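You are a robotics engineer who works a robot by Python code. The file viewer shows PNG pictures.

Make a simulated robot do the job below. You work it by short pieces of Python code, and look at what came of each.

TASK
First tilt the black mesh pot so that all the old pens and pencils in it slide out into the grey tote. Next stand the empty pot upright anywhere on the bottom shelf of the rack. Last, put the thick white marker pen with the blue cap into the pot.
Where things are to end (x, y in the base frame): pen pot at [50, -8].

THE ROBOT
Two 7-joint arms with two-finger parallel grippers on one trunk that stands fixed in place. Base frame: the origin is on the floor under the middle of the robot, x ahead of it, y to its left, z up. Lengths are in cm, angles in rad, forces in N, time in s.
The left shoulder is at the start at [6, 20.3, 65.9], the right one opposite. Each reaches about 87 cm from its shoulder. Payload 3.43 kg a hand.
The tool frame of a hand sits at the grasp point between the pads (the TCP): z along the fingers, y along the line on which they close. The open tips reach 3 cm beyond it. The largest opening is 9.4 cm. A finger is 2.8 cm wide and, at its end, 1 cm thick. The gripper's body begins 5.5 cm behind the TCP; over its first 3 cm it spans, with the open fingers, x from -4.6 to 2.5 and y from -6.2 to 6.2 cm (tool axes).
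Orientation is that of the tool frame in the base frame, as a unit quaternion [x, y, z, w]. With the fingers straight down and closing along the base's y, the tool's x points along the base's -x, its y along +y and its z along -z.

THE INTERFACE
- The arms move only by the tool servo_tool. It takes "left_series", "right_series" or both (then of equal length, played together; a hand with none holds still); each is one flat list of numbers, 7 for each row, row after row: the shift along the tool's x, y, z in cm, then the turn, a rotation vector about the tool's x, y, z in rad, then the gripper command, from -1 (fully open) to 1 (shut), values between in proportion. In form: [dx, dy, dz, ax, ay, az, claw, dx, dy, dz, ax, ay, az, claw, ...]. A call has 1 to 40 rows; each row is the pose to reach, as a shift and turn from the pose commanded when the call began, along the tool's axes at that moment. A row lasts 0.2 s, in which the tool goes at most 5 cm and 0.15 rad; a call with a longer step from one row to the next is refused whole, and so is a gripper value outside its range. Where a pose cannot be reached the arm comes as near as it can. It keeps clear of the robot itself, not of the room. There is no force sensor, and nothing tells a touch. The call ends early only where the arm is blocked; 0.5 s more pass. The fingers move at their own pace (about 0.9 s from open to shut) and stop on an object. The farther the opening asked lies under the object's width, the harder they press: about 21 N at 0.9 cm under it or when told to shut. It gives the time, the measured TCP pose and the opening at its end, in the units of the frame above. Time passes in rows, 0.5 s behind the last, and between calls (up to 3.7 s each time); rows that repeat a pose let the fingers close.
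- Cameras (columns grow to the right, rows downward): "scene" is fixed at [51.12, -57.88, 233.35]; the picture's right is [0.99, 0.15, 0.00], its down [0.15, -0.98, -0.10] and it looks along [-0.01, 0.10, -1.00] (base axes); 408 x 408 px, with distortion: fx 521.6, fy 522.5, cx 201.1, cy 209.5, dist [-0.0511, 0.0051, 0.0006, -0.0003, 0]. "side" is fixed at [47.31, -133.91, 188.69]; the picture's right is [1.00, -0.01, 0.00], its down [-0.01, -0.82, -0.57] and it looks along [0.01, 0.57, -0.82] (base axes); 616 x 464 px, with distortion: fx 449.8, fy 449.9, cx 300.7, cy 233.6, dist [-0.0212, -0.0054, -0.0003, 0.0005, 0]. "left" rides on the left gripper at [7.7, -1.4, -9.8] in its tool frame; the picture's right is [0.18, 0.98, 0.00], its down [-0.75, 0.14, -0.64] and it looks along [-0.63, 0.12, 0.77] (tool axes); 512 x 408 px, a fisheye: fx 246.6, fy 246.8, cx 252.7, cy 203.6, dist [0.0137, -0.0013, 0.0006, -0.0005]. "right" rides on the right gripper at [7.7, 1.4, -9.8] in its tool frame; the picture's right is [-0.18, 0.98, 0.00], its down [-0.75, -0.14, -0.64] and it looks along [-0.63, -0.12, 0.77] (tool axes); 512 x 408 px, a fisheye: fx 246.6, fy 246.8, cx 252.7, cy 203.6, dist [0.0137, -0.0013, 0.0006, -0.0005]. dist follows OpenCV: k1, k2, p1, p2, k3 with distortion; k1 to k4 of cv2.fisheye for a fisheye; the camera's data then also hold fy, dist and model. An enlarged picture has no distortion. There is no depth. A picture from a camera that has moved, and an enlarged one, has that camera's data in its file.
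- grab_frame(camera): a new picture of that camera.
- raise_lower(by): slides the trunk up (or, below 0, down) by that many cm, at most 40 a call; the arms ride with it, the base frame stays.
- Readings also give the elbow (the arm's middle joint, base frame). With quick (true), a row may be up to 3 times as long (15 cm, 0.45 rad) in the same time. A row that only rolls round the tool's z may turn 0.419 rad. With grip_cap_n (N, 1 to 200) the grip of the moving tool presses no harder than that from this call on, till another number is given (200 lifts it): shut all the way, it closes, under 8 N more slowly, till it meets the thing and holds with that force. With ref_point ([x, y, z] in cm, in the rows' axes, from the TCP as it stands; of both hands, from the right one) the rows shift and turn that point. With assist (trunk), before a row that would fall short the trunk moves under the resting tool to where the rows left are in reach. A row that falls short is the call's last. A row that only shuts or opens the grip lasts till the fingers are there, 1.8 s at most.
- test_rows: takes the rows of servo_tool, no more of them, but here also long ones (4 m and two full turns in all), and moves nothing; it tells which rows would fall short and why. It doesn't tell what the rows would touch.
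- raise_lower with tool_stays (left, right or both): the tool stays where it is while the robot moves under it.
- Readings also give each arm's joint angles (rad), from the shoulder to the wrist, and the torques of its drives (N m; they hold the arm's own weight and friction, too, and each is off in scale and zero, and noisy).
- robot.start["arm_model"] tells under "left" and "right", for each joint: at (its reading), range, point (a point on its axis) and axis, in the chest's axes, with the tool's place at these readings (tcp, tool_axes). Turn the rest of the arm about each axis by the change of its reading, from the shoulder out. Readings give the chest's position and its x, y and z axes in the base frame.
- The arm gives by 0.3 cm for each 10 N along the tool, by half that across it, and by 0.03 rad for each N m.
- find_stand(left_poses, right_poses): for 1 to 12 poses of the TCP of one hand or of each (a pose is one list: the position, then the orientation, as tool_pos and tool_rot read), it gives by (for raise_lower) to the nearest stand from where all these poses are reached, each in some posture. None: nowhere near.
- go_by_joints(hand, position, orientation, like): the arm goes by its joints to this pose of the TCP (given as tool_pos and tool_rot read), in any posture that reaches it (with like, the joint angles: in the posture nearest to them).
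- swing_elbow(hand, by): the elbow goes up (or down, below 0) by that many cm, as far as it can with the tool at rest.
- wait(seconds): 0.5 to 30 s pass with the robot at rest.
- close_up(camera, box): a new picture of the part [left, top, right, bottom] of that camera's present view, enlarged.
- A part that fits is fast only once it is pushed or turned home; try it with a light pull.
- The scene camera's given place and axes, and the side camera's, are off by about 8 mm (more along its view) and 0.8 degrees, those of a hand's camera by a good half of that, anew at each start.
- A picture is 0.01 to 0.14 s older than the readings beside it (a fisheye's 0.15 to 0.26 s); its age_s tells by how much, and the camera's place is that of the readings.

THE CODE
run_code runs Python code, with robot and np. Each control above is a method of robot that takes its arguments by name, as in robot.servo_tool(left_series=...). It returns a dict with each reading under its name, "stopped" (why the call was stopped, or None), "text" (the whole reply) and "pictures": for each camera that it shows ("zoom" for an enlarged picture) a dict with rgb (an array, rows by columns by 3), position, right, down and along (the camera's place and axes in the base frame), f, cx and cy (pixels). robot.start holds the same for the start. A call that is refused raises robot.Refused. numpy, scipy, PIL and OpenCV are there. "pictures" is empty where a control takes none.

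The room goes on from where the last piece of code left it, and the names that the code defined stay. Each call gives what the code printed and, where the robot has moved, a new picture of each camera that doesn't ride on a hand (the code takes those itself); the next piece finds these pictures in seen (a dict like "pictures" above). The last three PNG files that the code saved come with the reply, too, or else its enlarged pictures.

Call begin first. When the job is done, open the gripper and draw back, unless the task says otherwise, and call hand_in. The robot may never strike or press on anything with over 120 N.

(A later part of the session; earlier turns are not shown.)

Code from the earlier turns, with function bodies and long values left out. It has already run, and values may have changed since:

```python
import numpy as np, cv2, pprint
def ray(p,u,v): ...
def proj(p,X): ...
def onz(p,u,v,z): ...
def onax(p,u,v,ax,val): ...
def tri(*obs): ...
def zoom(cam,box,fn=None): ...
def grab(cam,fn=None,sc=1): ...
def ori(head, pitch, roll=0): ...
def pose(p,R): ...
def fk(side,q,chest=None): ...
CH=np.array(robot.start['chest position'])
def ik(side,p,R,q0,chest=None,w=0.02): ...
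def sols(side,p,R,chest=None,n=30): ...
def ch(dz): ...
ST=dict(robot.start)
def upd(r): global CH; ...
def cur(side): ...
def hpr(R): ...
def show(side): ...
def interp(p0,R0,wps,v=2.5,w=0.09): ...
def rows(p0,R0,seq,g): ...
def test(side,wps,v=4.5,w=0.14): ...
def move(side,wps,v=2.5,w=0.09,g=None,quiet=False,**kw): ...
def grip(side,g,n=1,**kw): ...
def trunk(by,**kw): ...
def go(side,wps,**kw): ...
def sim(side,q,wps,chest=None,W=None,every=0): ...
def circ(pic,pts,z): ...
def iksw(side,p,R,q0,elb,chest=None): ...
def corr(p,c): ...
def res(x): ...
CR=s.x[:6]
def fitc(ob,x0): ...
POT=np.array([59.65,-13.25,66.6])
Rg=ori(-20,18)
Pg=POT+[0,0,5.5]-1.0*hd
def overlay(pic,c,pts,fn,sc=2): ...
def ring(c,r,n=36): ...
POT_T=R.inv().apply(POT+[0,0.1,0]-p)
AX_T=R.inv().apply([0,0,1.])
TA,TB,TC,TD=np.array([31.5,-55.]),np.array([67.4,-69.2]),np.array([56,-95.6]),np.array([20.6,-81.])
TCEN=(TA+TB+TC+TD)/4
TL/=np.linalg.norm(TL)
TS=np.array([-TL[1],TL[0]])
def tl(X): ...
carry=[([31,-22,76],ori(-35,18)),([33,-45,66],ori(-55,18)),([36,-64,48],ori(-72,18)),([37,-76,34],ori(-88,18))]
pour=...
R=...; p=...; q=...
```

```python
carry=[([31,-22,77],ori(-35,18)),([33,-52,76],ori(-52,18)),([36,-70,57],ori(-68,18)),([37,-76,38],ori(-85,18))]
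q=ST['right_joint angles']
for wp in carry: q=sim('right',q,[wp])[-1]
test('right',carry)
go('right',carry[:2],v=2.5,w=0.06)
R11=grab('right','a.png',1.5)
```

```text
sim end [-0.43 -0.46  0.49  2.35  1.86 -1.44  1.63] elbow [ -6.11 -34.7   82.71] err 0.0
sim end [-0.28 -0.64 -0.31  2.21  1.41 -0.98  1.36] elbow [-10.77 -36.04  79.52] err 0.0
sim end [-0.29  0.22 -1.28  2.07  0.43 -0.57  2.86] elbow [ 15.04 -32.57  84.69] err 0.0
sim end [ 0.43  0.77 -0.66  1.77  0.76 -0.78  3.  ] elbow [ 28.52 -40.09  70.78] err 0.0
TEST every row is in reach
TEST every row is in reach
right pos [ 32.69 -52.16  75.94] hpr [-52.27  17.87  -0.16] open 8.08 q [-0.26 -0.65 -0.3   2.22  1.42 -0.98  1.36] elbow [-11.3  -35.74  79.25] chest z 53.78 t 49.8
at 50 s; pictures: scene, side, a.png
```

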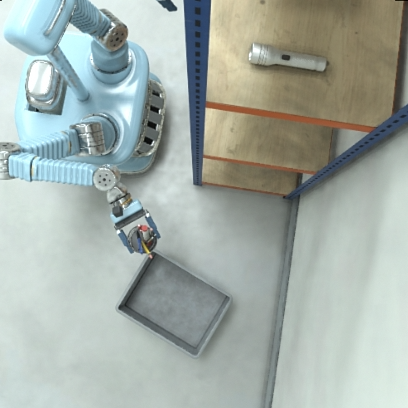

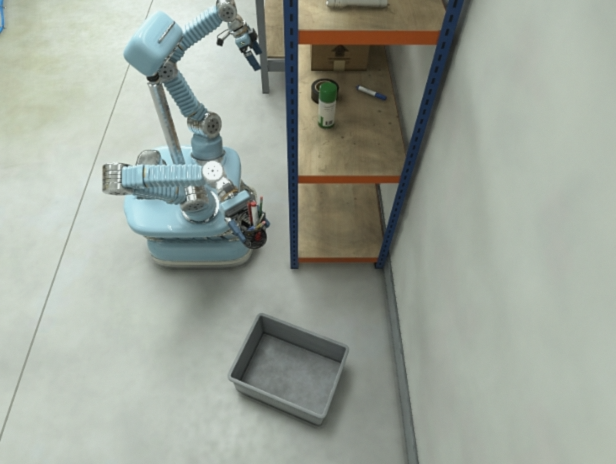

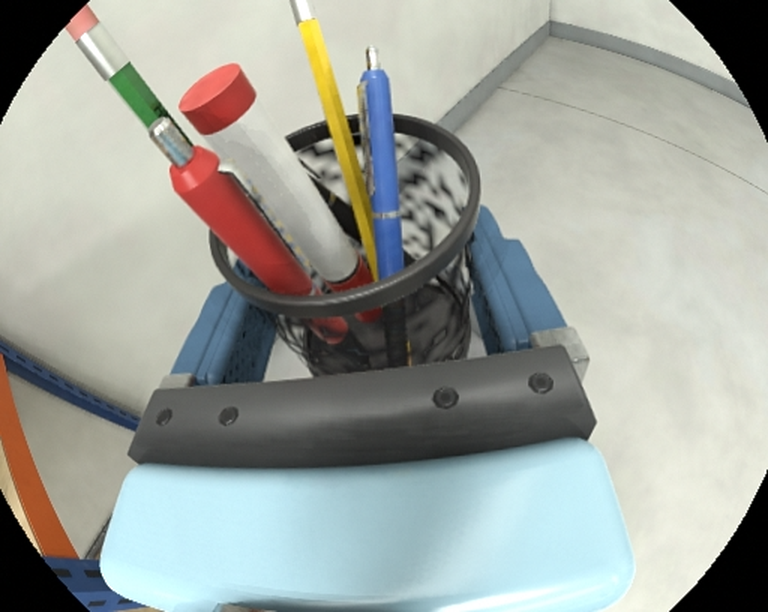

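```python
go('right',[([36,-70,57],ori(-66,18,-5)),([37,-76,38],ori(-80,18,-15))],v=2.2,w=0.06)
R12=grab('right');overlay(R12,CR,[np.r_[a+(b-a)*t,17.5] for a,b in[(TA,TB),(TB,TC),(TC,TD),(TD,TA)] for t in np.linspace(0,1,12)],'a.png',1.5)
z=zoom('side',[150,200,380,440],'b.png')
```

```text
TEST every row is in reach
right pos [ 37.02 -75.64  38.02] hpr [-80.08  18.37 -15.05] open 8.07 q [ 0.53  0.69 -0.53  1.82  0.6  -0.84  2.74] elbow [ 26.13 -41.87  72.  ] chest z 53.78 t 54.9
at 55 s; pictures: scene, side, a.png, b.png
```

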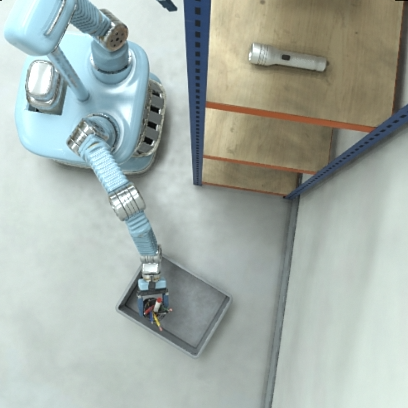

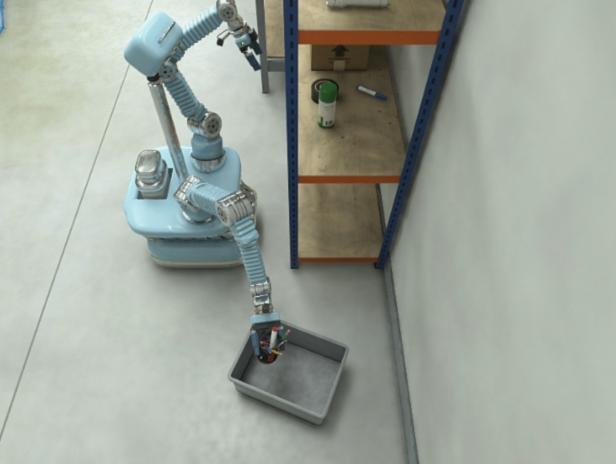

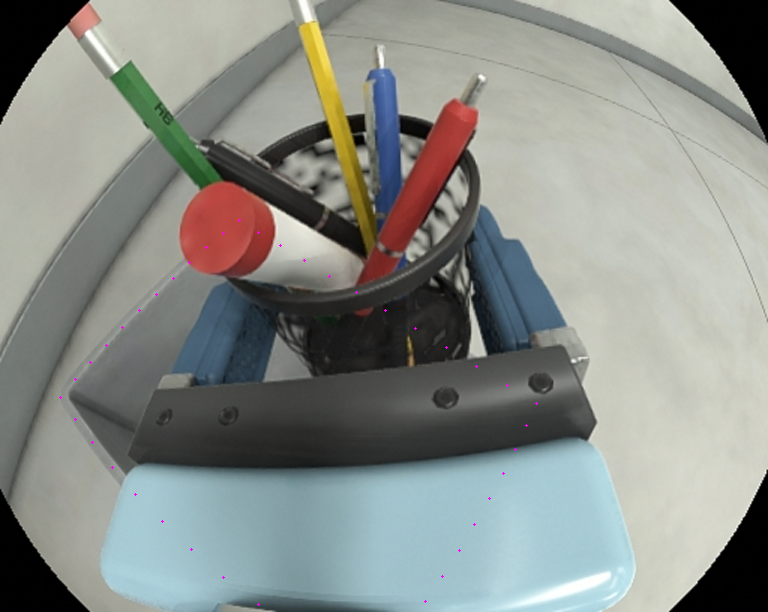

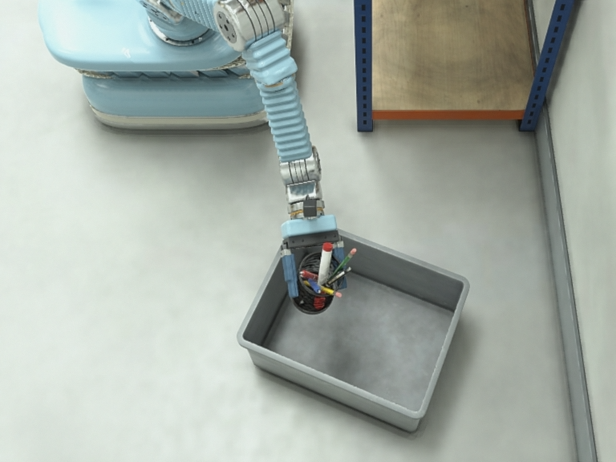

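```python
pour=[([36,-76.3,28],ori(-88,18,-45)),([35.3,-76.3,23],ori(-95,16,-80)),([35,-76.3,21.5],ori(-100,16,-110)),([35,-76.3,21.5],ori(-104,16,-135)),([35.5,-76.3,22],ori(-106,16,-160))]
test('right',pour)
go('right',pour[:2],v=1.5,w=0.07)
R13=grab('right');overlay(R13,CR,[np.r_[a+(b-a)*t,17.5] for a,b in[(TA,TB),(TB,TC),(TC,TD),(TD,TA)] for t in np.linspace(0,1,12)],'a.png',1.5)
z=zoom('side',[200,270,380,430],'b.png')
z=zoom('scene',[100,225,245,370],'c.png')
```

```text
TEST every row is in reach
TEST every row is in reach
right pos [ 35.35 -76.55  23.05] hpr [-94.99  15.88 -79.87] open 8.07 q [ 0.48  1.24 -0.76  1.47  1.11 -0.79  1.72] elbow [ 34.49 -39.57  55.51] chest z 53.39 t 59.6
at 60 s; pictures: scene, side, a.png, b.png, c.png
```

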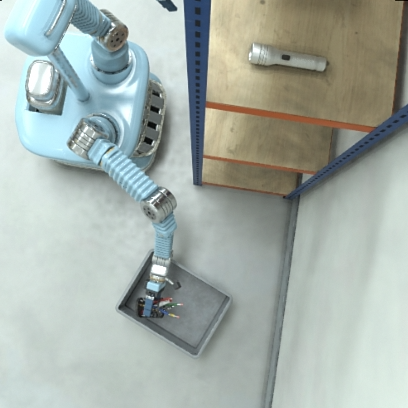

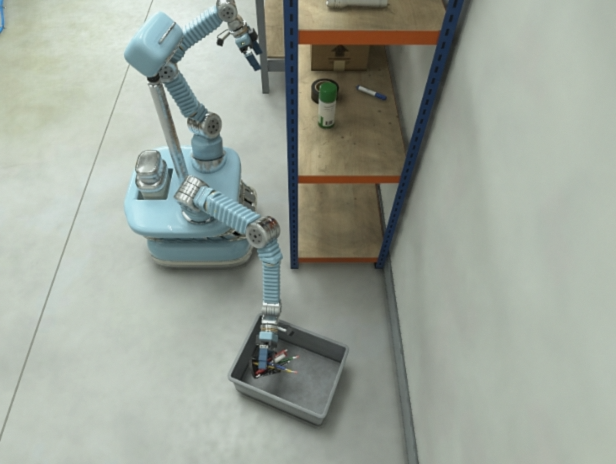

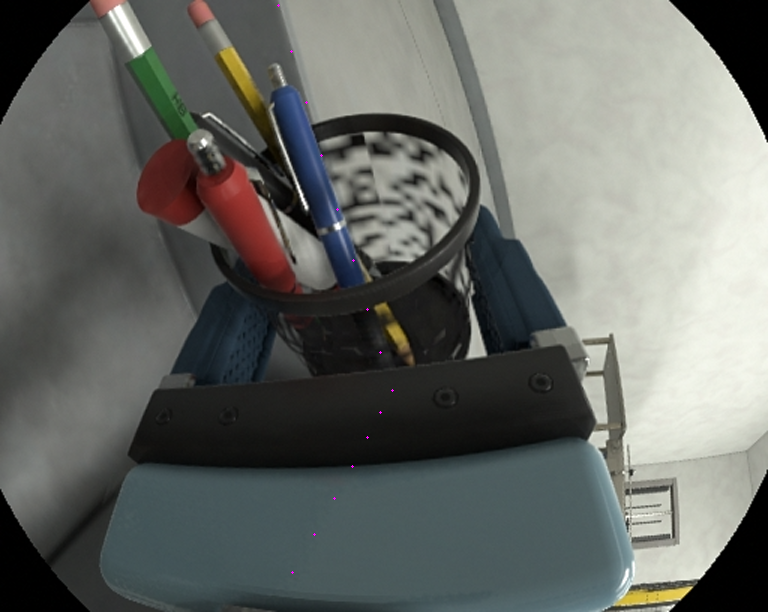

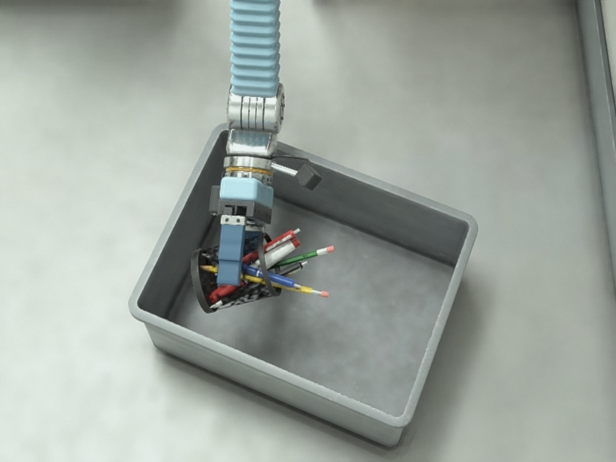

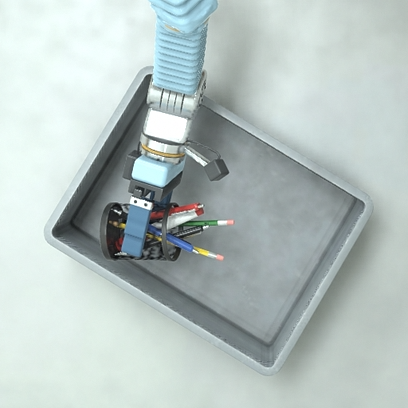

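```python
go('right',pour[2:4],v=1.0,w=0.045)
upd(robot.wait(seconds=1.0))
R14=grab('right','a.png',1.5)
z=zoom('side',[215,290,365,430],'b.png')
z=zoom('scene',[110,240,235,365],'c.png')
```

```text
TEST every row is in reach
right pos [ 34.99 -76.24  21.4 ] hpr [-104.     16.02 -134.92] open 8.07 q [ 0.47  1.33 -0.78  1.33  1.47 -0.77  0.53] elbow [ 35.07 -38.84  53.13] chest z 53.39 t 64.5
at 65 s; pictures: scene, side, a.png, b.png, c.png
```

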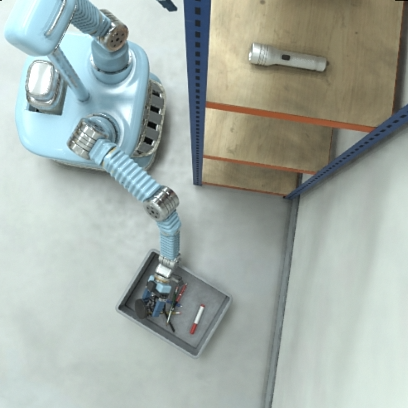

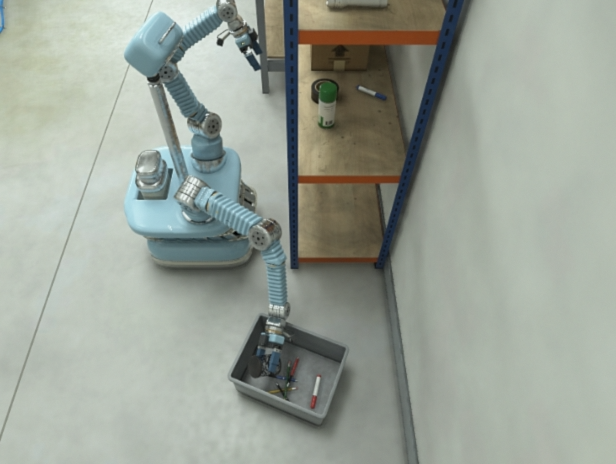

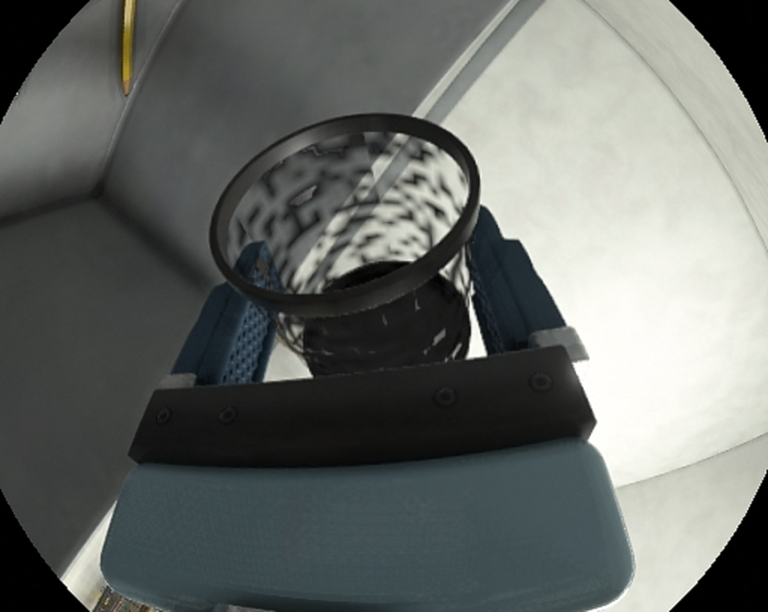

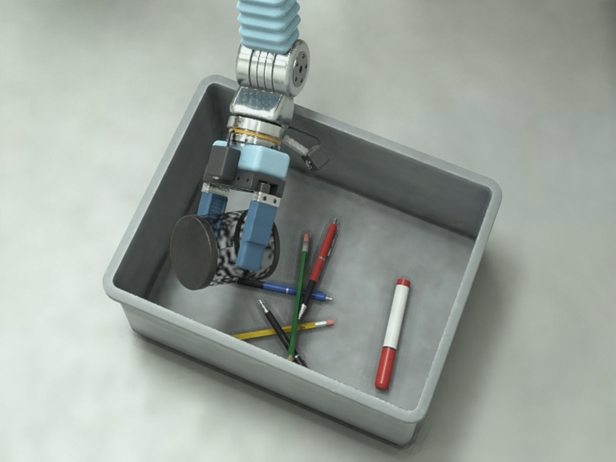

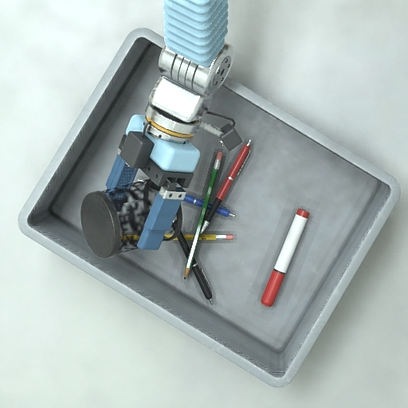

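```python
go('right',[([35.3,-76.3,28],ori(-98,16,-110)),([35,-74,38],ori(-80,18,-20))],v=2.5,w=0.12)
z12=zoom('side',[150,130,310,280],'a.png')
z13=zoom('scene',[60,40,220,200],'b.png')
L3=grab('left','c.png',1.5)
```

```text
TEST every row is in reach
right pos [ 35.09 -74.09  38.12] hpr [-80.12  18.04 -20.09] open 8.07 q [ 0.59  0.63 -0.45  1.92  0.56 -0.93  2.65] elbow [ 24.16 -42.06  73.07] chest z 53.7 t 69.5
at 70 s; pictures: scene, side, a.png, b.png, c.png
```

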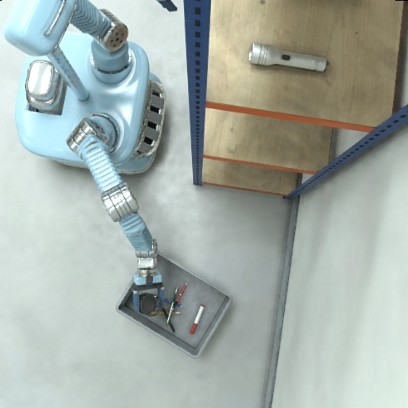

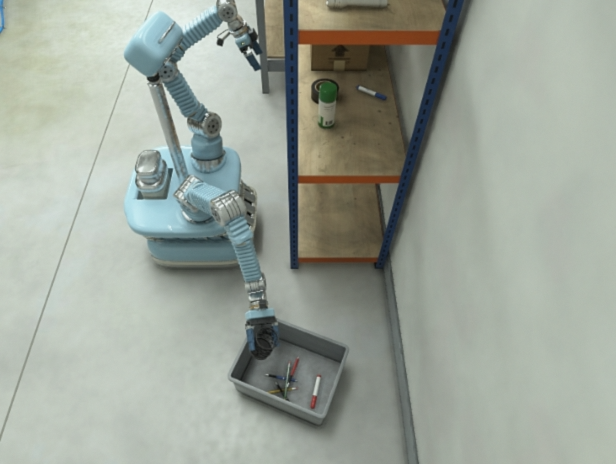

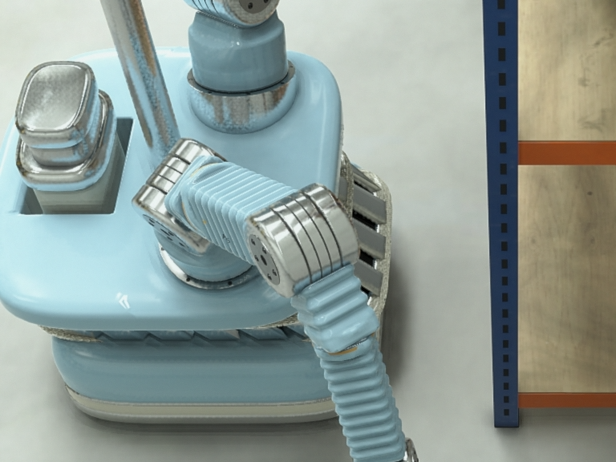

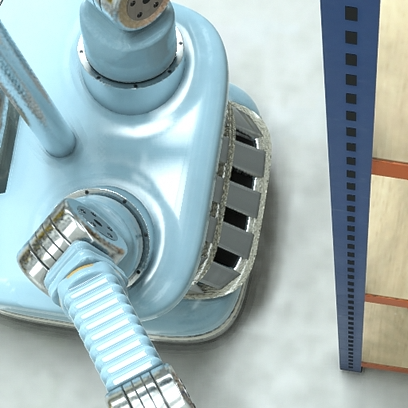

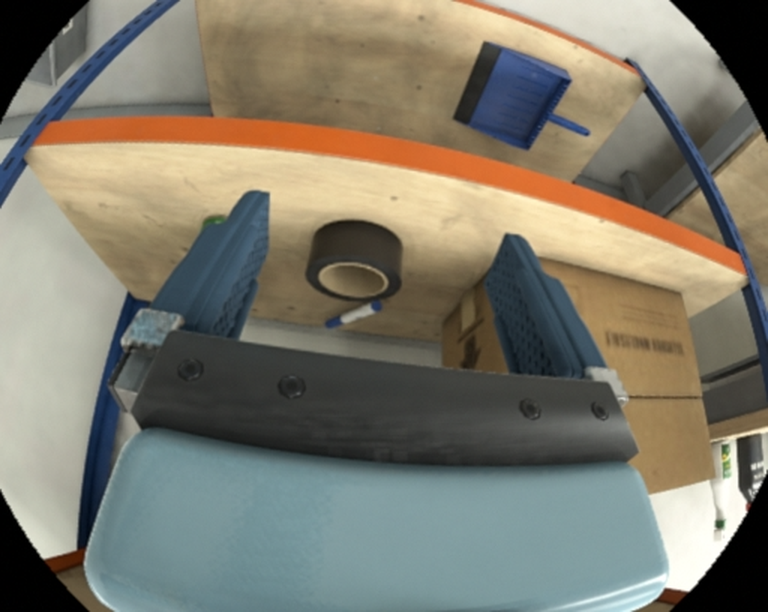

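```python
print('skirt',tri((z12,391,235),(z13,268,170)),[onax(z12,391,v,1,y) for v,y in((215,5),(240,0),(280,-8))])
print('plate',[onax(z12,342,v,1,y) for v,y in((110,15),(150,5),(250,-15))],[onz(z13,u,v,z) for z in (36,40) for u,v in((228,80),(215,180),(200,255),(170,310),(100,322))])
print('base',[onz(z13,u,v,8) for u,v in((262,120),(255,260),(235,325),(180,342))])
print('plate side edge',[onz(z12,150,330,z) for z in(30,34,38)])
print('dustpan',[onz(L3,u/1.5,v/1.5,10.5) for u,v in((484,43),(454,120),(590,133))])
```

```text
skirt (array([25.82,  6.55,  9.51]), [0.59, 0.59]) [array([27.05,  5.  , 16.58]), array([27.28,  0.  , 16.52]), array([27.67, -8.  , 16.78])]
plate [array([20.07, 15.  , 30.2 ]), array([20.95,  5.  , 32.17]), array([ 22.43, -15.  ,  33.59])] [array([19.97, 12.09, 36.  ]), array([20.51, -3.83, 36.  ]), array([ 20.12, -15.72,  36.  ]), array([ 16.98, -24.79,  36.  ]), array([  6.79, -28.2 ,  36.  ]), array([20.6 , 10.67, 40.  ]), array([21.13, -4.92, 40.  ]), array([ 20.75, -16.58,  40.  ]), array([ 17.67, -25.46,  40.  ]), array([  7.68, -28.8 ,  40.  ])]
base [array([22.61, 15.74,  8.  ]), array([25.32, -9.19,  8.  ]), array([ 23.7 , -21.02,   8.  ]), array([ 14.76, -25.38,   8.  ])]
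plate side edge [array([ -3.86, -25.97,  30.  ]), array([ -2.57, -28.69,  34.  ]), array([ -1.28, -31.41,  38.  ])]
dustpan [array([50.59, 42.93, 10.5 ]), array([73.9 , 43.17, 10.5 ]), array([64.38, 79.89, 10.5 ])]
at 70 s; pictures: none, as the robot has not moved
```

```python
def boxd(X,lo,hi):
    d=np.maximum(np.array(lo)-X,X-np.array(hi));return np.linalg.norm(np.maximum(d,0),axis=1)+np.minimum(d.max(1),0)
ENV={'postR':([43.3,-23,0],[47.7,-18.3,200]),'postL':([43.3,76,0],[47.7,81,200]),'mid':([43.3,-23,62],[85,81,66.7]),'top':([43.3,-23,117],[85,81,122.5]),'bot':([43.3,-23,0],[85,81,10.4]),'wall':([86,-200,0],[100,200,200])}
def body(side,q,chest,held=None):
    t,R,pts=fk(side,q,chest);S=[]
    def seg(a,b,r,n,nm):
        for f in np.linspace(0,1,n): S.append((a+(b-a)*f,r,nm))
    seg(pts[1]+(pts[3]-pts[1])*0.35,pts[3],5,5,'upper');S.append((pts[3],6.8,'elbow'));seg(pts[4],pts[5],4.3,6,'fore');S.append((pts[5],5,'wrist'))
    seg(pts[5],t+R.apply([0,0,-11]),4,3,'wrist')
    for y in(-4.5,0,4.5):
        for x in(-2.6,0.6):
            for z in(-7.3,-10): S.append((t+R.apply([x,y,z]),2.3,'hand'))
    S.append((t+R.apply([7.9,1.4 if side=='right' else -1.4,-10.5]),2.5,'cam'))
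    for y in(-5.2,5.2):
        for z in(-3.5,-1,1.8): S.append((t+R.apply([0,y,z]),1.4,'finger'))
    for c,r in (held or []): S.append((t+R.apply(c),r,'held'))
    return S
def clear(side,qs,chest=None,held=None,env=None):
    chest=CH if chest is None else chest;best={}
    E=dict(ENV);E.update(env or {});E['plate']=([-25,-28,0],[21.5,28,chest[2]-15]);E['skirt']=([0,-17,0],[27.5,17,18]);E['skirt2']=([0,-20,0],[24.5,20,(18+chest[2]-15)/2])
    for q in qs:
        S=body(side,q,chest,held);X=np.array([s[0] for s in S]);r=np.array([s[1] for s in S])
        for k,(lo,hi) in E.items():
            d=boxd(X,lo,hi)-r;i=d.argmin()
            if k not in best or d[i]<best[k][0]: best[k]=(round(float(d[i]),1),S[i][2])
    print('   clear',{k:v for k,v in best.items() if v[0]<8})
HP=[(POT_T+AX_T*h+np.array([0,np.cos(a),0])*3+np.cross(AX_T,[0,1,0])*np.sin(a)*3,1.1) for h in(1.1,8.7) for a in np.linspace(0,2*np.pi,8,endpoint=False)]
def simroute(side,route,q=None,chest=None,held=None,env=None):
    q=ST[side+'_joint angles'] if q is None else q
    for wp in route:
        o=sim(side,q,[wp],chest);q=o[-1];clear(side,o[::2]+[q],chest,held,env)
    return q
chest1=CH+[0,0,10]
low=[([33,-58,42],ori(-85,40,-20)),([32,-35,36],ori(-90,52,-20)),([32,-12,33],ori(-90,52,-20)),([38,-4,31],ori(-55,48,-20)),([52,-8,27],ori(-10,30,-10)),([51,-8,20],ori(0,18,0)),([49,-8,15.8],ori(0,18,0))]
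q=simroute('right',low,chest=chest1,held=HP)
```

```text
sim end [ 0.44  0.56 -0.35  2.26  0.87 -0.84  2.6 ] elbow [ 24.4  -39.13  86.07] err 0.0
   clear {}
sim end [ 0.17  0.79 -0.06  2.47  1.28 -1.    2.94] elbow [ 32.4  -32.18  82.5 ] err 0.0
   clear {'postR': (6.0, 'fore'), 'mid': (6.0, 'fore'), 'plate': (3.1, 'hand')}
sim end [-0.34  1.16  0.16  2.2   1.85 -1.08  3.  ] elbow [ 36.7  -12.98  77.62] err 0.0
   clear {'postR': (-1.2, 'elbow'), 'mid': (1.1, 'fore'), 'plate': (3.0, 'hand'), 'skirt2': (1.4, 'finger')}
sim end [-0.54  1.31  0.14  2.05  1.58 -1.16  2.8 ] elbow [34.93 -5.39 75.12] err 0.0
   clear {'postR': (1.8, 'elbow'), 'mid': (1.9, 'fore'), 'plate': (3.1, 'hand'), 'skirt2': (1.5, 'finger')}
sim end [-0.47  1.47 -0.24  2.    0.6  -1.23  3.  ] elbow [37.06 -6.34 69.01] err 0.0
   clear {'postR': (4.4, 'finger'), 'mid': (-0.1, 'elbow'), 'plate': (3.6, 'wrist'), 'skirt2': (4.4, 'hand')}
sim end [-0.15  1.73 -0.15  1.79  0.23 -1.61  3.  ] elbow [ 38.95 -13.01  56.93] err 0.0
   clear {'postR': (0.0, 'elbow'), 'mid': (-2.2, 'elbow'), 'bot': (4.0, 'held'), 'plate': (5.0, 'wrist'), 'skirt': (4.2, 'wrist'), 'skirt2': (2.0, 'wrist')}
sim end [-0.11  1.86 -0.15  1.68  0.2  -1.63  3.  ] elbow [ 37.74 -13.14  52.51] err 0.0
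   clear {'postR': (0.1, 'elbow'), 'mid': (0.1, 'elbow'), 'bot': (-0.1, 'held'), 'plate': (3.0, 'wrist'), 'skirt': (-0.4, 'wrist'), 'skirt2': (0.0, 'wrist')}
at 70 s; pictures: none, as the robot has not moved
```

```python
for dz,elb in ((10,[0,-52,62]),(10,[8,-52,72]),(3,[3,-52,62])):
    c=CH+[0,0,dz]
    qs=iksw('right',low[0][0],low[0][1],[1.4,0.9,0.8,2.2,0.3,-0.9,1.6],np.array(elb),c);print('START',dz,qs,fk('right',qs,c)[2][3]);clear('right',[qs],c,HP)
    q=simroute('right',low[1:],q=qs,chest=c,held=HP)
```

```text
START 10 [ 1.77  1.28  1.38  2.26  0.57 -1.78  1.63] [  2.75 -54.56  61.05]
   clear {}
sim end [ 1.21  1.32  1.02  2.47  1.   -2.01  2.51] elbow [ 20.68 -51.23  59.69] err 0.15
   clear {'postR': (6.1, 'hand'), 'plate': (3.1, 'hand')}
sim end [ 0.43  1.63  0.88  2.2   1.4  -2.01  3.  ] elbow [ 38.09 -29.96  55.84] err 0.52
   clear {'postR': (0.6, 'fore'), 'mid': (3.9, 'elbow'), 'plate': (2.9, 'hand'), 'skirt2': (1.2, 'finger')}
sim end [ 0.14  1.65  0.76  2.05  1.12 -1.95  2.64] elbow [ 39.96 -20.69  58.1 ] err 0.0
   clear {'postR': (-3.5, 'elbow'), 'mid': (-1.7, 'elbow'), 'plate': (3.0, 'hand'), 'skirt2': (1.5, 'finger')}
sim end [ 0.15  1.48  0.28  2.    0.32 -1.53  2.4 ] elbow [ 40.2  -24.02  62.15] err 0.0
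   clear {'postR': (-3.8, 'elbow'), 'mid': (-3.7, 'elbow'), 'plate': (3.6, 'wrist'), 'skirt2': (4.4, 'hand')}
sim end [ 0.2   1.72  0.11  1.79 -0.07 -1.64  2.64] elbow [ 38.72 -23.15  53.45] err 0.0
   clear {'postR': (-3.5, 'elbow'), 'mid': (-3.5, 'elbow'), 'bot': (4.1, 'held'), 'plate': (4.9, 'upper'), 'skirt': (4.2, 'wrist'), 'skirt2': (2.0, 'wrist')}
sim end [ 0.22  1.84  0.07  1.68 -0.1  -1.65  2.67] elbow [ 37.3  -22.25  49.58] err 0.0
   clear {'postR': (-2.1, 'elbow'), 'mid': (3.2, 'elbow'), 'bot': (-0.1, 'held'), 'plate': (2.8, 'upper'), 'skirt': (-0.4, 'wrist'), 'skirt2': (0.0, 'wrist')}
START 10 [ 1.63  0.91  1.09  2.26  0.77 -1.52  1.96] [  7.51 -53.6   72.76]
   clear {}
sim end [ 1.21  1.32  1.02  2.47  1.01 -2.01  2.51] elbow [ 20.74 -51.22  59.81] err 0.07
   clear {'postR': (6.1, 'hand'), 'plate': (3.1, 'hand')}
sim end [ 0.43  1.63  0.88  2.2   1.4  -2.01  3.  ] elbow [ 38.09 -29.96  55.84] err 0.52
   clear {'postR': (0.6, 'fore'), 'mid': (3.9, 'elbow'), 'plate': (2.9, 'hand'), 'skirt2': (1.2, 'finger')}
sim end [ 0.14  1.65  0.76  2.05  1.12 -1.95  2.64] elbow [ 39.96 -20.69  58.1 ] err 0.0
   clear {'postR': (-3.5, 'elbow'), 'mid': (-1.7, 'elbow'), 'plate': (3.0, 'hand'), 'skirt2': (1.5, 'finger')}
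sim end [ 0.15  1.48  0.28  2.    0.32 -1.53  2.4 ] elbow [ 40.2  -24.02  62.15] err 0.0
   clear {'postR': (-3.8, 'elbow'), 'mid': (-3.7, 'elbow'), 'plate': (3.6, 'wrist'), 'skirt2': (4.4, 'hand')}
sim end [ 0.2   1.72  0.11  1.79 -0.07 -1.64  2.64] elbow [ 38.72 -23.15  53.45] err 0.0
   clear {'postR': (-3.5, 'elbow'), 'mid': (-3.5, 'elbow'), 'bot': (4.1, 'held'), 'plate': (4.9, 'upper'), 'skirt': (4.2, 'wrist'), 'skirt2': (2.0, 'wrist')}
sim end [ 0.22  1.84  0.07  1.68 -0.1  -1.65  2.67] elbow [ 37.3  -22.25  49.58] err 0.0
   clear {'postR': (-2.1, 'elbow'), 'mid': (3.2, 'elbow'), 'bot': (-0.1, 'held'), 'plate': (2.8, 'upper'), 'skirt': (-0.4, 'wrist'), 'skirt2': (0.0, 'wrist')}
START 3 [ 1.79  1.05  1.49  2.29  0.82 -1.73  1.68] [  2.91 -54.24  62.34]
   clear {}
sim end [ 1.2   1.15  1.21  2.54  1.26 -2.01  2.52] elbow [ 20.72 -51.41  59.03] err 0.06
   clear {'postR': (6.1, 'hand'), 'plate': (3.3, 'hand')}
sim end [ 0.34  1.41  0.96  2.28  1.65 -1.96  3.  ] elbow [ 39.21 -29.43  57.02] err 0.0
   clear {'postR': (-0.2, 'fore'), 'mid': (2.3, 'elbow'), 'plate': (3.0, 'hand'), 'skirt2': (1.9, 'held')}
sim end [ 0.08  1.48  0.85  2.14  1.32 -1.95  2.65] elbow [ 40.43 -20.75  57.54] err 0.0
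   clear {'postR': (-3.9, 'elbow'), 'mid': (-1.5, 'elbow'), 'plate': (3.1, 'hand'), 'skirt2': (2.1, 'held')}
sim end [ 0.16  1.31  0.38  2.15  0.41 -1.55  2.34] elbow [ 39.76 -25.89  60.7 ] err 0.0
   clear {'postR': (-3.9, 'elbow'), 'mid': (-3.0, 'elbow'), 'plate': (4.4, 'wrist'), 'skirt2': (6.3, 'hand')}
sim end [ 0.2   1.55  0.19  2.01 -0.03 -1.68  2.57] elbow [ 39.74 -25.19  51.9 ] err 0.0
   clear {'postR': (-2.6, 'elbow'), 'mid': (-2.0, 'elbow'), 'bot': (4.1, 'held'), 'plate': (5.0, 'wrist'), 'skirt': (4.2, 'wrist'), 'skirt2': (2.0, 'wrist')}
sim end [ 0.22  1.67  0.14  1.93 -0.07 -1.72  2.6 ] elbow [ 39.03 -24.25  47.87] err 0.0
   clear {'postR': (-2.6, 'elbow'), 'mid': (4.4, 'elbow'), 'bot': (-0.1, 'held'), 'plate': (3.0, 'wrist'), 'skirt': (-0.4, 'wrist'), 'skirt2': (0.0, 'wrist')}
at 70 s; pictures: none, as the robot has not moved
```

```python
def cl(side,q,chest,held=None,env=None,skip=()):
    E=dict(ENV);E.update(env or {});E['plate']=([-25,-28,0],[21.5,28,chest[2]-15]);E['skirt']=([0,-17,0],[27.0,17,17]);E['skirt2']=([0,-20,0],[24,20,(18+chest[2]-15)/2])
    S=body(side,q,chest,held);X=np.array([s[0] for s in S]);r=np.array([s[1] for s in S]);out={}
    for k,(lo,hi) in E.items():
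        if k in skip: continue
        d=boxd(X,lo,hi)-r;i=d.argmin();out[k]=(round(float(d[i]),1),S[i][2])
    return out
GOAL=np.array([50,-8,10.3])
def place_pose(head,base=GOAL):
    R=ori(head,18);return np.array(base)-R.apply(POT_T),R
for head in (0,12):
  p,R=place_pose(head)
  for cz in (69,63,56,49):
    c=np.array([0,0,cz])
    for ey in (-30,-36,-42):
        q=iksw('right',p,R,[0.7,1.6,0.4,2.0,-0.4,-1.4,2.0],np.array([36+(ey+30)*0.7,ey,cz-16+(ey+30)*0.5]),c)
        print(head,cz,q,fk('right',q,c)[2][3],{k:v for k,v in cl('right',q,c,HP,skip=('bot',)).items() if v[0]<6})
```

```text
0 69 [ 0.44  2.    0.17  1.47 -0.33 -1.54  2.51] [ 33.1  -25.58  48.52] {'postR': (3.6, 'hand'), 'plate': (-2.0, 'upper'), 'skirt': (0.7, 'wrist'), 'skirt2': (0.4, 'wrist')}
0 69 [ 0.65  2.05  0.31  1.47 -0.53 -1.45  2.32] [ 29.62 -29.46  45.77] {'postR': (3.6, 'hand'), 'plate': (-4.6, 'upper'), 'skirt': (0.7, 'wrist'), 'skirt2': (0.4, 'wrist')}
0 69 [ 0.7   2.06  0.34  1.47 -0.57 -1.42  2.28] [ 28.74 -30.1   45.17] {'postR': (3.6, 'hand'), 'plate': (-5.2, 'upper'), 'skirt': (0.7, 'wrist'), 'skirt2': (0.4, 'wrist')}
0 63 [ 0.47  1.86  0.23  1.72 -0.33 -1.61  2.41] [ 34.77 -28.46  46.03] {'postR': (3.3, 'elbow'), 'plate': (0.3, 'upper'), 'skirt': (0.7, 'wrist'), 'skirt2': (0.4, 'wrist')}
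0 63 [ 0.69  1.93  0.37  1.72 -0.51 -1.51  2.19] [ 30.65 -32.6   42.44] {'postR': (3.6, 'hand'), 'plate': (-3.3, 'upper'), 'skirt': (0.7, 'wrist'), 'skirt2': (0.4, 'wrist')}
0 63 [ 0.87  2.01  0.48  1.72 -0.65 -1.4   2.02] [ 26.37 -34.71  39.36] {'postR': (3.6, 'hand'), 'plate': (-3.0, 'upper'), 'skirt': (0.7, 'wrist'), 'skirt2': (0.4, 'wrist')}
0 56 [ 0.52  1.73  0.34  1.95 -0.32 -1.66  2.26] [ 35.44 -31.84  42.48] {'postR': (3.6, 'hand'), 'plate': (2.3, 'upper'), 'skirt': (0.7, 'wrist'), 'skirt2': (0.4, 'wrist')}
0 56 [ 0.75  1.83  0.48  1.95 -0.48 -1.56  2.03] [ 30.83 -35.71  37.9 ] {'postR': (3.6, 'hand'), 'plate': (-0.9, 'upper'), 'skirt': (0.7, 'wrist'), 'skirt2': (0.4, 'wrist')}
0 56 [ 0.92  1.92  0.57  1.95 -0.6  -1.46  1.85] [ 26.41 -37.38  34.25] {'postR': (3.6, 'hand'), 'plate': (-1.2, 'upper'), 'skirt': (0.7, 'wrist'), 'skirt2': (0.4, 'wrist')}
0 49 [ 0.61  1.64  0.5   2.16 -0.3  -1.69  2.08] [ 34.83 -35.3   37.74] {'postR': (3.6, 'hand'), 'plate': (2.9, 'wrist'), 'skirt': (0.7, 'wrist'), 'skirt2': (0.4, 'wrist')}
0 49 [ 0.82  1.77  0.62  2.16 -0.44 -1.6   1.84] [ 30.17 -38.22  32.37] {'postR': (3.6, 'hand'), 'plate': (0.9, 'upper'), 'skirt': (0.7, 'wrist'), 'skirt2': (0.4, 'wrist')}
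0 49 [ 0.96  1.88  0.69  2.16 -0.52 -1.51  1.67] [ 26.1  -39.12  28.42] {'postR': (3.6, 'hand'), 'plate': (-0.1, 'upper'), 'skirt': (0.7, 'wrist'), 'skirt2': (0.4, 'wrist')}
12 69 [ 0.45  1.93  0.08  1.5  -0.5  -1.42  2.56] [ 33.77 -27.35  50.01] {'postR': (1.9, 'hand'), 'plate': (-1.1, 'upper'), 'skirt': (0.9, 'wrist'), 'skirt2': (0.8, 'wrist')}
12 69 [ 0.68  1.97  0.24  1.5  -0.69 -1.29  2.36] [ 30.04 -31.89  47.34] {'postR': (1.9, 'hand'), 'plate': (-4.2, 'upper'), 'skirt': (0.9, 'wrist'), 'skirt2': (0.8, 'wrist')}
12 69 [ 0.88  2.02  0.37  1.5  -0.84 -1.15  2.21] [ 25.82 -34.46  44.76] {'postR': (1.9, 'hand'), 'plate': (-3.2, 'upper'), 'skirt': (0.9, 'wrist'), 'skirt2': (0.8, 'wrist')}
12 63 [ 0.47  1.79  0.14  1.75 -0.49 -1.47  2.45] [ 35.34 -30.15  48.01] {'postR': (1.9, 'hand'), 'plate': (1.5, 'upper'), 'skirt': (0.9, 'wrist'), 'skirt2': (0.8, 'wrist')}
12 63 [ 0.72  1.84  0.31  1.75 -0.65 -1.33  2.22] [ 30.83 -35.13  44.42] {'postR': (1.9, 'hand'), 'plate': (-1.4, 'upper'), 'skirt': (0.9, 'wrist'), 'skirt2': (0.8, 'wrist')}
12 63 [ 0.92  1.92  0.44  1.75 -0.77 -1.18  2.05] [ 26.05 -37.66  41.14] {'postR': (1.9, 'hand'), 'plate': (-1.0, 'upper'), 'skirt': (0.9, 'wrist'), 'skirt2': (0.8, 'wrist')}
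12 56 [ 0.53  1.64  0.25  1.98 -0.46 -1.49  2.31] [ 35.78 -33.63  45.11] {'postR': (1.9, 'hand'), 'plate': (3.3, 'wrist'), 'skirt': (0.9, 'wrist'), 'skirt2': (0.8, 'wrist')}
12 56 [ 0.79  1.73  0.42  1.98 -0.59 -1.34  2.05] [ 30.56 -38.53  40.3 ] {'postR': (1.9, 'hand'), 'plate': (1.5, 'upper'), 'skirt': (0.9, 'wrist'), 'skirt2': (0.8, 'wrist')}
12 56 [ 0.98  1.83  0.54  1.98 -0.67 -1.21  1.86] [ 25.54 -40.58  36.29] {'postR': (1.9, 'hand'), 'plate': (0.6, 'upper'), 'skirt': (0.9, 'wrist'), 'skirt2': (0.8, 'wrist')}
12 49 [ 0.63  1.52  0.41  2.19 -0.42 -1.48  2.13] [ 34.63 -37.6   40.98] {'postR': (1.9, 'hand'), 'plate': (3.3, 'wrist'), 'skirt': (0.9, 'wrist'), 'skirt2': (0.8, 'wrist')}
12 49 [ 0.88  1.66  0.58  2.19 -0.51 -1.34  1.85] [ 29.12 -41.52  34.94] {'postR': (1.9, 'hand'), 'plate': (3.3, 'wrist'), 'skirt': (0.9, 'wrist'), 'skirt2': (0.8, 'wrist')}
12 49 [ 1.05  1.78  0.67  2.19 -0.55 -1.23  1.66] [ 24.47 -42.62  30.49] {'postR': (1.9, 'hand'), 'plate': (1.7, 'upper'), 'skirt': (0.9, 'wrist'), 'skirt2': (0.8, 'fore')}
at 70 s; pictures: none, as the robot has not moved
```

```python
def wp_w(w,head,pit=18,roll=0):
    R=ori(head,pit,roll);return (np.array(w,float)+R.apply([0,0,20.5]),R)
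c=CH+[0,0,-4.7]
low=[wp_w([27,-54,42],-45,18,-15),wp_w([26,-52,38],20),wp_w([28,-50,36],78),wp_w([31,-32,33],84),wp_w([32,-12,31],82),wp_w([32.5,-8,28],35),wp_w([32,-8,26],0),(place_pose(0)[0]+[0.5,0,0],place_pose(0)[1])]
for elb in ([20,-46,65],[10,-52,58]):
    qs=iksw('right',*cur('right'),[1.2,0.9,0.4,1.9,0.3,-0.9,2.0],np.array(elb),c);print('START',qs,fk('right',qs,c)[2][3])
    q=simroute('right',low,q=qs,chest=c,held=HP)
```

```text
START [ 0.93  0.48  0.01  1.94  0.6  -0.97  2.35] [ 17.34 -44.47  70.95]
sim end [ 1.1   0.48  0.1   2.06 -0.23 -0.91  2.72] elbow [ 14.9  -45.96  70.39] err 0.0
   clear {}
sim end [ 1.45  0.63  0.51  2.1  -1.61 -0.8   3.  ] elbow [ 10.39 -50.21  65.75] err 0.0
   clear {}
sim end [ 0.31  0.84 -0.82  2.1  -2.13 -1.6   3.  ] elbow [ 30.89 -37.79  65.32] err 0.0
   clear {'postR': (7.9, 'finger'), 'plate': (4.4, 'finger'), 'skirt2': (7.8, 'finger')}
sim end [ 0.04  0.95 -0.57  2.36 -1.77 -1.33  2.89] elbow [ 35.5  -29.31  64.45] err 0.0
   clear {'postR': (3.2, 'elbow'), 'mid': (3.2, 'elbow'), 'plate': (3.1, 'hand'), 'skirt': (3.9, 'held'), 'skirt2': (1.0, 'hand')}
sim end [-0.25  1.15 -0.17  2.33 -1.11 -1.18  2.8 ] elbow [ 37.78 -16.94  61.97] err 0.0
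   clear {'postR': (-1.3, 'elbow'), 'mid': (-1.3, 'elbow'), 'plate': (3.7, 'hand'), 'skirt': (3.7, 'held'), 'skirt2': (1.0, 'hand')}
sim end [-0.17  1.26 -0.    2.22 -0.28 -1.39  2.72] elbow [ 39.24 -17.48  57.69] err 0.0
   clear {'postR': (-2.7, 'elbow'), 'mid': (-1.7, 'elbow'), 'bot': (5.7, 'held'), 'plate': (4.9, 'wrist'), 'skirt': (4.0, 'held'), 'skirt2': (2.1, 'hand')}
sim end [-0.02  1.33  0.1   2.18  0.18 -1.65  2.74] elbow [ 40.08 -20.91  54.02] err 0.0
   clear {'postR': (-3.6, 'elbow'), 'mid': (-0.8, 'elbow'), 'bot': (3.7, 'held'), 'plate': (4.9, 'wrist'), 'skirt': (4.2, 'wrist'), 'skirt2': (1.9, 'wrist')}
sim end [-0.01  1.45  0.06  2.14  0.14 -1.73  2.77] elbow [ 40.43 -19.94  49.79] err 0.0
   clear {'postR': (-3.9, 'elbow'), 'mid': (2.0, 'elbow'), 'bot': (-0.1, 'held'), 'plate': (3.4, 'wrist'), 'skirt': (-0.2, 'wrist'), 'skirt2': (0.4, 'wrist')}
START [ 1.74  0.8   1.12  1.94  0.47 -1.29  1.77] [  4.94 -52.48  61.58]
sim end [ 1.89  0.87  1.17  2.06 -0.01 -0.83  1.86] elbow [  0.55 -52.69  59.77] err 0.0
   clear {}
sim end [ 2.    1.28  1.39  2.1  -0.5   0.2   1.82] elbow [ -4.62 -53.09  46.86] err 0.0
   clear {}
sim end [ 1.94  1.38  1.37  2.1  -0.53  1.11  1.49] elbow [ -2.85 -53.2   43.43] err 0.0
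   clear {'plate': (4.4, 'finger'), 'skirt2': (7.8, 'finger')}
sim end [ 1.59  1.43  1.09  2.36 -0.8   0.59  1.72] elbow [  8.64 -53.55  40.27] err 0.0
   clear {'postR': (3.8, 'finger'), 'plate': (3.0, 'hand'), 'skirt': (3.9, 'held'), 'skirt2': (1.0, 'hand')}
sim end [ 0.68  1.38  0.65  2.33 -0.81 -0.32  1.99] elbow [ 33.94 -40.18  45.81] err 0.0
   clear {'postR': (4.1, 'hand'), 'plate': (3.7, 'hand'), 'skirt': (3.7, 'held'), 'skirt2': (1.0, 'hand')}
sim end [ 0.59  1.51  0.63  2.21 -0.38 -1.1   1.88] elbow [ 35.76 -36.29  42.36] err 0.0
   clear {'postR': (3.0, 'fore'), 'bot': (5.7, 'held'), 'plate': (4.9, 'wrist'), 'skirt': (4.0, 'held'), 'skirt2': (2.1, 'hand')}
sim end [ 0.72  1.64  0.68  2.18 -0.28 -1.61  1.89] elbow [ 33.13 -37.86  37.16] err 0.0
   clear {'postR': (3.0, 'fore'), 'bot': (3.7, 'held'), 'plate': (3.6, 'upper'), 'skirt': (4.2, 'wrist'), 'skirt2': (1.9, 'wrist')}
sim end [ 0.73  1.71  0.58  2.14 -0.38 -1.63  1.94] elbow [ 32.27 -37.26  34.64] err 0.0
   clear {'postR': (3.5, 'hand'), 'bot': (-0.1, 'held'), 'plate': (1.9, 'upper'), 'skirt': (-0.2, 'wrist'), 'skirt2': (0.4, 'wrist')}
at 70 s; pictures: none, as the robot has not moved
```

```python
trunk(-4.7,tool_stays='right');show('right');show('left')
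low=[wp_w([27,-54,44],-45,18,-15),wp_w([26,-52,40],20),wp_w([29,-50,38],78),wp_w([31.5,-32,36],84),wp_w([32,-13,33],82),wp_w([32.5,-8,29],35),wp_w([32,-8,26.5],0)]
qs=iksw('right',*low[0],[1.89,0.87,1.17,2.06,-0.01,-0.83,1.86],np.array([0,-52,59.]));print(qs)
r=upd(robot.go_by_joints(hand='right',position=list(low[0][0]),orientation=list(low[0][1].as_quat()),like=[float(a) for a in qs]));print(r['stopped']);show('right')
q=simroute('right',low[1:],held=HP)
test('right',low[1:])
```

```text
trunk None [0.21, -0.08, 49.12] [-4.7, 20.3]
right pos [ 35.11 -74.07  38.15] hpr [-80.06  18.   -20.15] open 8.07 q [ 0.53  0.52 -0.5   1.95  0.59 -0.86  2.57] elbow [ 22.41 -40.72  71.85] chest z 49.12 t 71.0
left pos [30.99 22.02 81.3 ] hpr [   0.53   65.04 -179.47] open 9.41 q [-2.24  0.63 -2.45  1.49  0.16  1.63 -0.23] elbow [-3.44 15.84 82.11] chest z 49.12 t 71.0
[ 1.95  0.89  1.28  2.07  0.07 -0.81  1.75]
None
right pos [ 40.72 -67.78  37.66] hpr [-45.03  17.83 -14.89] open 8.07 q [ 1.95  0.89  1.28  2.07  0.07 -0.81  1.74] elbow [ -0.99 -52.43  60.  ] chest z 49.27 t 74.2
sim end [ 2.01  1.21  1.4   2.12 -0.3   0.18  1.67] elbow [ -4.4  -53.31  49.56] err 0.0
   clear {}
sim end [ 1.9   1.26  1.34  2.1  -0.41  1.06  1.42] elbow [ -1.2  -54.09  47.38] err 0.0
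   clear {'postR': (7.4, 'finger'), 'plate': (5.4, 'finger')}
sim end [ 1.53  1.3   1.1   2.39 -0.6   0.52  1.62] elbow [ 10.63 -54.32  45.15] err 0.0
   clear {'postR': (3.1, 'finger'), 'plate': (3.7, 'hand'), 'skirt': (6.8, 'held'), 'skirt2': (2.7, 'hand')}
sim end [ 0.76  1.38  0.73  2.37 -0.6  -0.25  1.78] elbow [ 32.38 -42.28  45.64] err 0.0
   clear {'postR': (3.6, 'hand'), 'plate': (4.2, 'hand'), 'skirt': (5.0, 'held'), 'skirt2': (2.2, 'hand')}
sim end [ 0.68  1.58  0.72  2.23 -0.35 -1.06  1.74] elbow [ 34.14 -37.92  39.92] err 0.0
   clear {'postR': (4.0, 'fore'), 'bot': (6.7, 'held'), 'plate': (4.9, 'wrist'), 'skirt': (5.1, 'held'), 'skirt2': (2.2, 'hand')}
sim end [ 0.81  1.72  0.75  2.19 -0.34 -1.57  1.76] elbow [ 30.9  -38.9   34.34] err 0.0
   clear {'postR': (3.5, 'hand'), 'bot': (4.2, 'held'), 'plate': (2.1, 'upper'), 'skirt': (4.6, 'wrist'), 'skirt2': (2.0, 'wrist')}
TEST every row is in reach
at 74 s; pictures: scene, side
```

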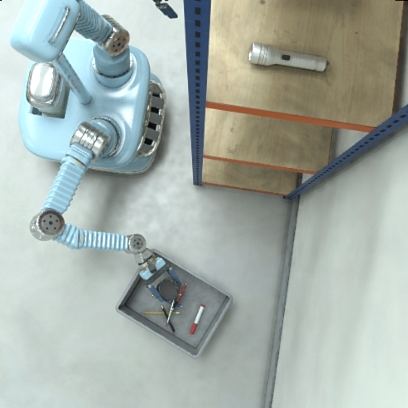

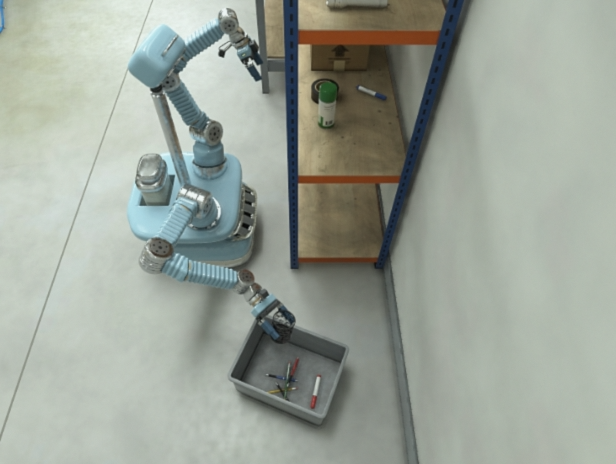

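```python
go('right',[wp_w([26.5,-53,42],-12,18,-7),low[1],wp_w([27.5,-51,39],50),wp_w([28.5,-50,38],80)],v=3,w=0.11)
R15=grab('right','a.png',1.5)
z=zoom('side',[180,150,380,330],'b.png')
```

```text
TEST every row is in reach
right pos [ 31.96 -30.61  31.75] hpr [80.1  17.99  0.24] open 8.07 q [ 1.91  1.23  1.34  2.12 -0.38  1.08  1.4 ] elbow [ -1.36 -54.26  48.36] chest z 49.15 t 79.7
at 80 s; pictures: scene, side, a.png, b.png
```

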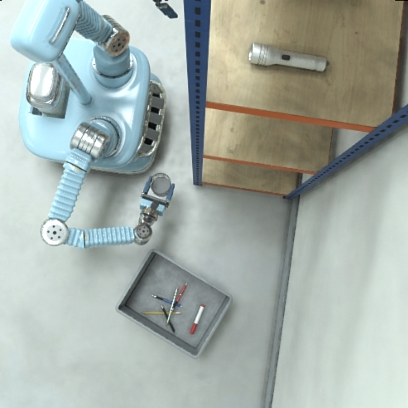

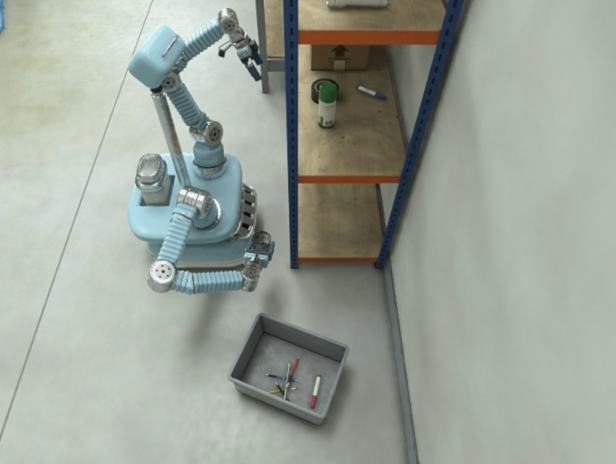

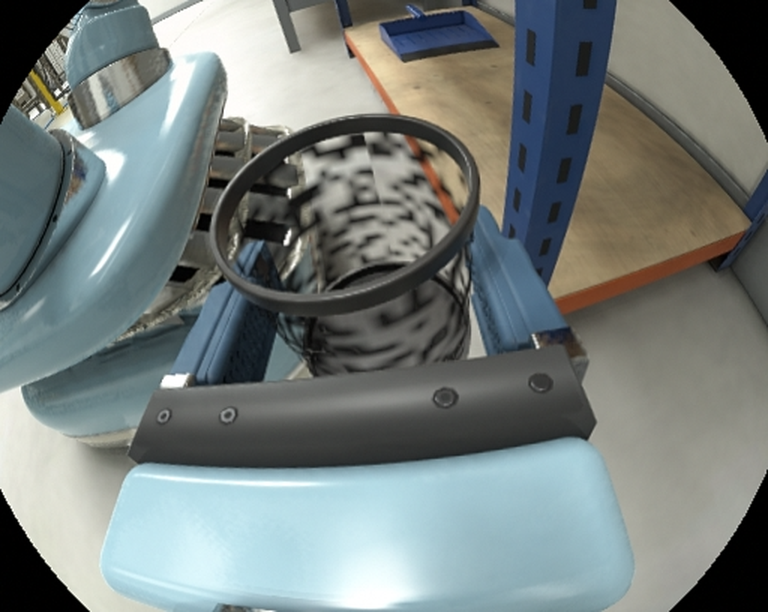

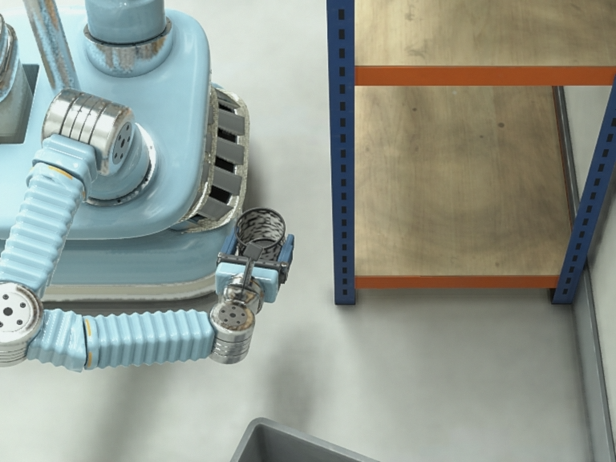

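```python
go('right',[wp_w([31,-32,36.5],85)],v=2,w=0.08)
z=zoom('side',[180,130,380,310],'a.png')
q=simroute('right',[wp_w([32,-14,33],82)],held=HP)
go('right',[wp_w([32,-14,33],82)],v=2,w=0.08)
R16=grab('right','b.png',1.5)
z=zoom('side',[180,130,380,310],'c.png')
```

```text
TEST every row is in reach
right pos [ 32.85 -12.83  30.25] hpr [85.08 18.15  0.09] open 8.07 q [ 1.54  1.26  1.13  2.42 -0.55  0.54  1.61] elbow [ 10.39 -54.52  46.23] chest z 48.77 t 82.6
sim end [ 0.8   1.36  0.75  2.39 -0.59 -0.22  1.76] elbow [ 31.52 -43.4   45.36] err 0.0
   clear {'postR': (4.1, 'hand'), 'plate': (3.7, 'hand'), 'skirt': (5.0, 'held'), 'skirt2': (2.2, 'hand')}
TEST every row is in reach
right pos [34.35  5.41 26.54] hpr [82.08 17.72  0.22] open 8.07 q [ 0.81  1.36  0.74  2.39 -0.61 -0.23  1.77] elbow [ 31.66 -43.42  45.35] chest z 48.93 t 85.4
at 85 s; pictures: scene, side, a.png, b.png, c.png
```

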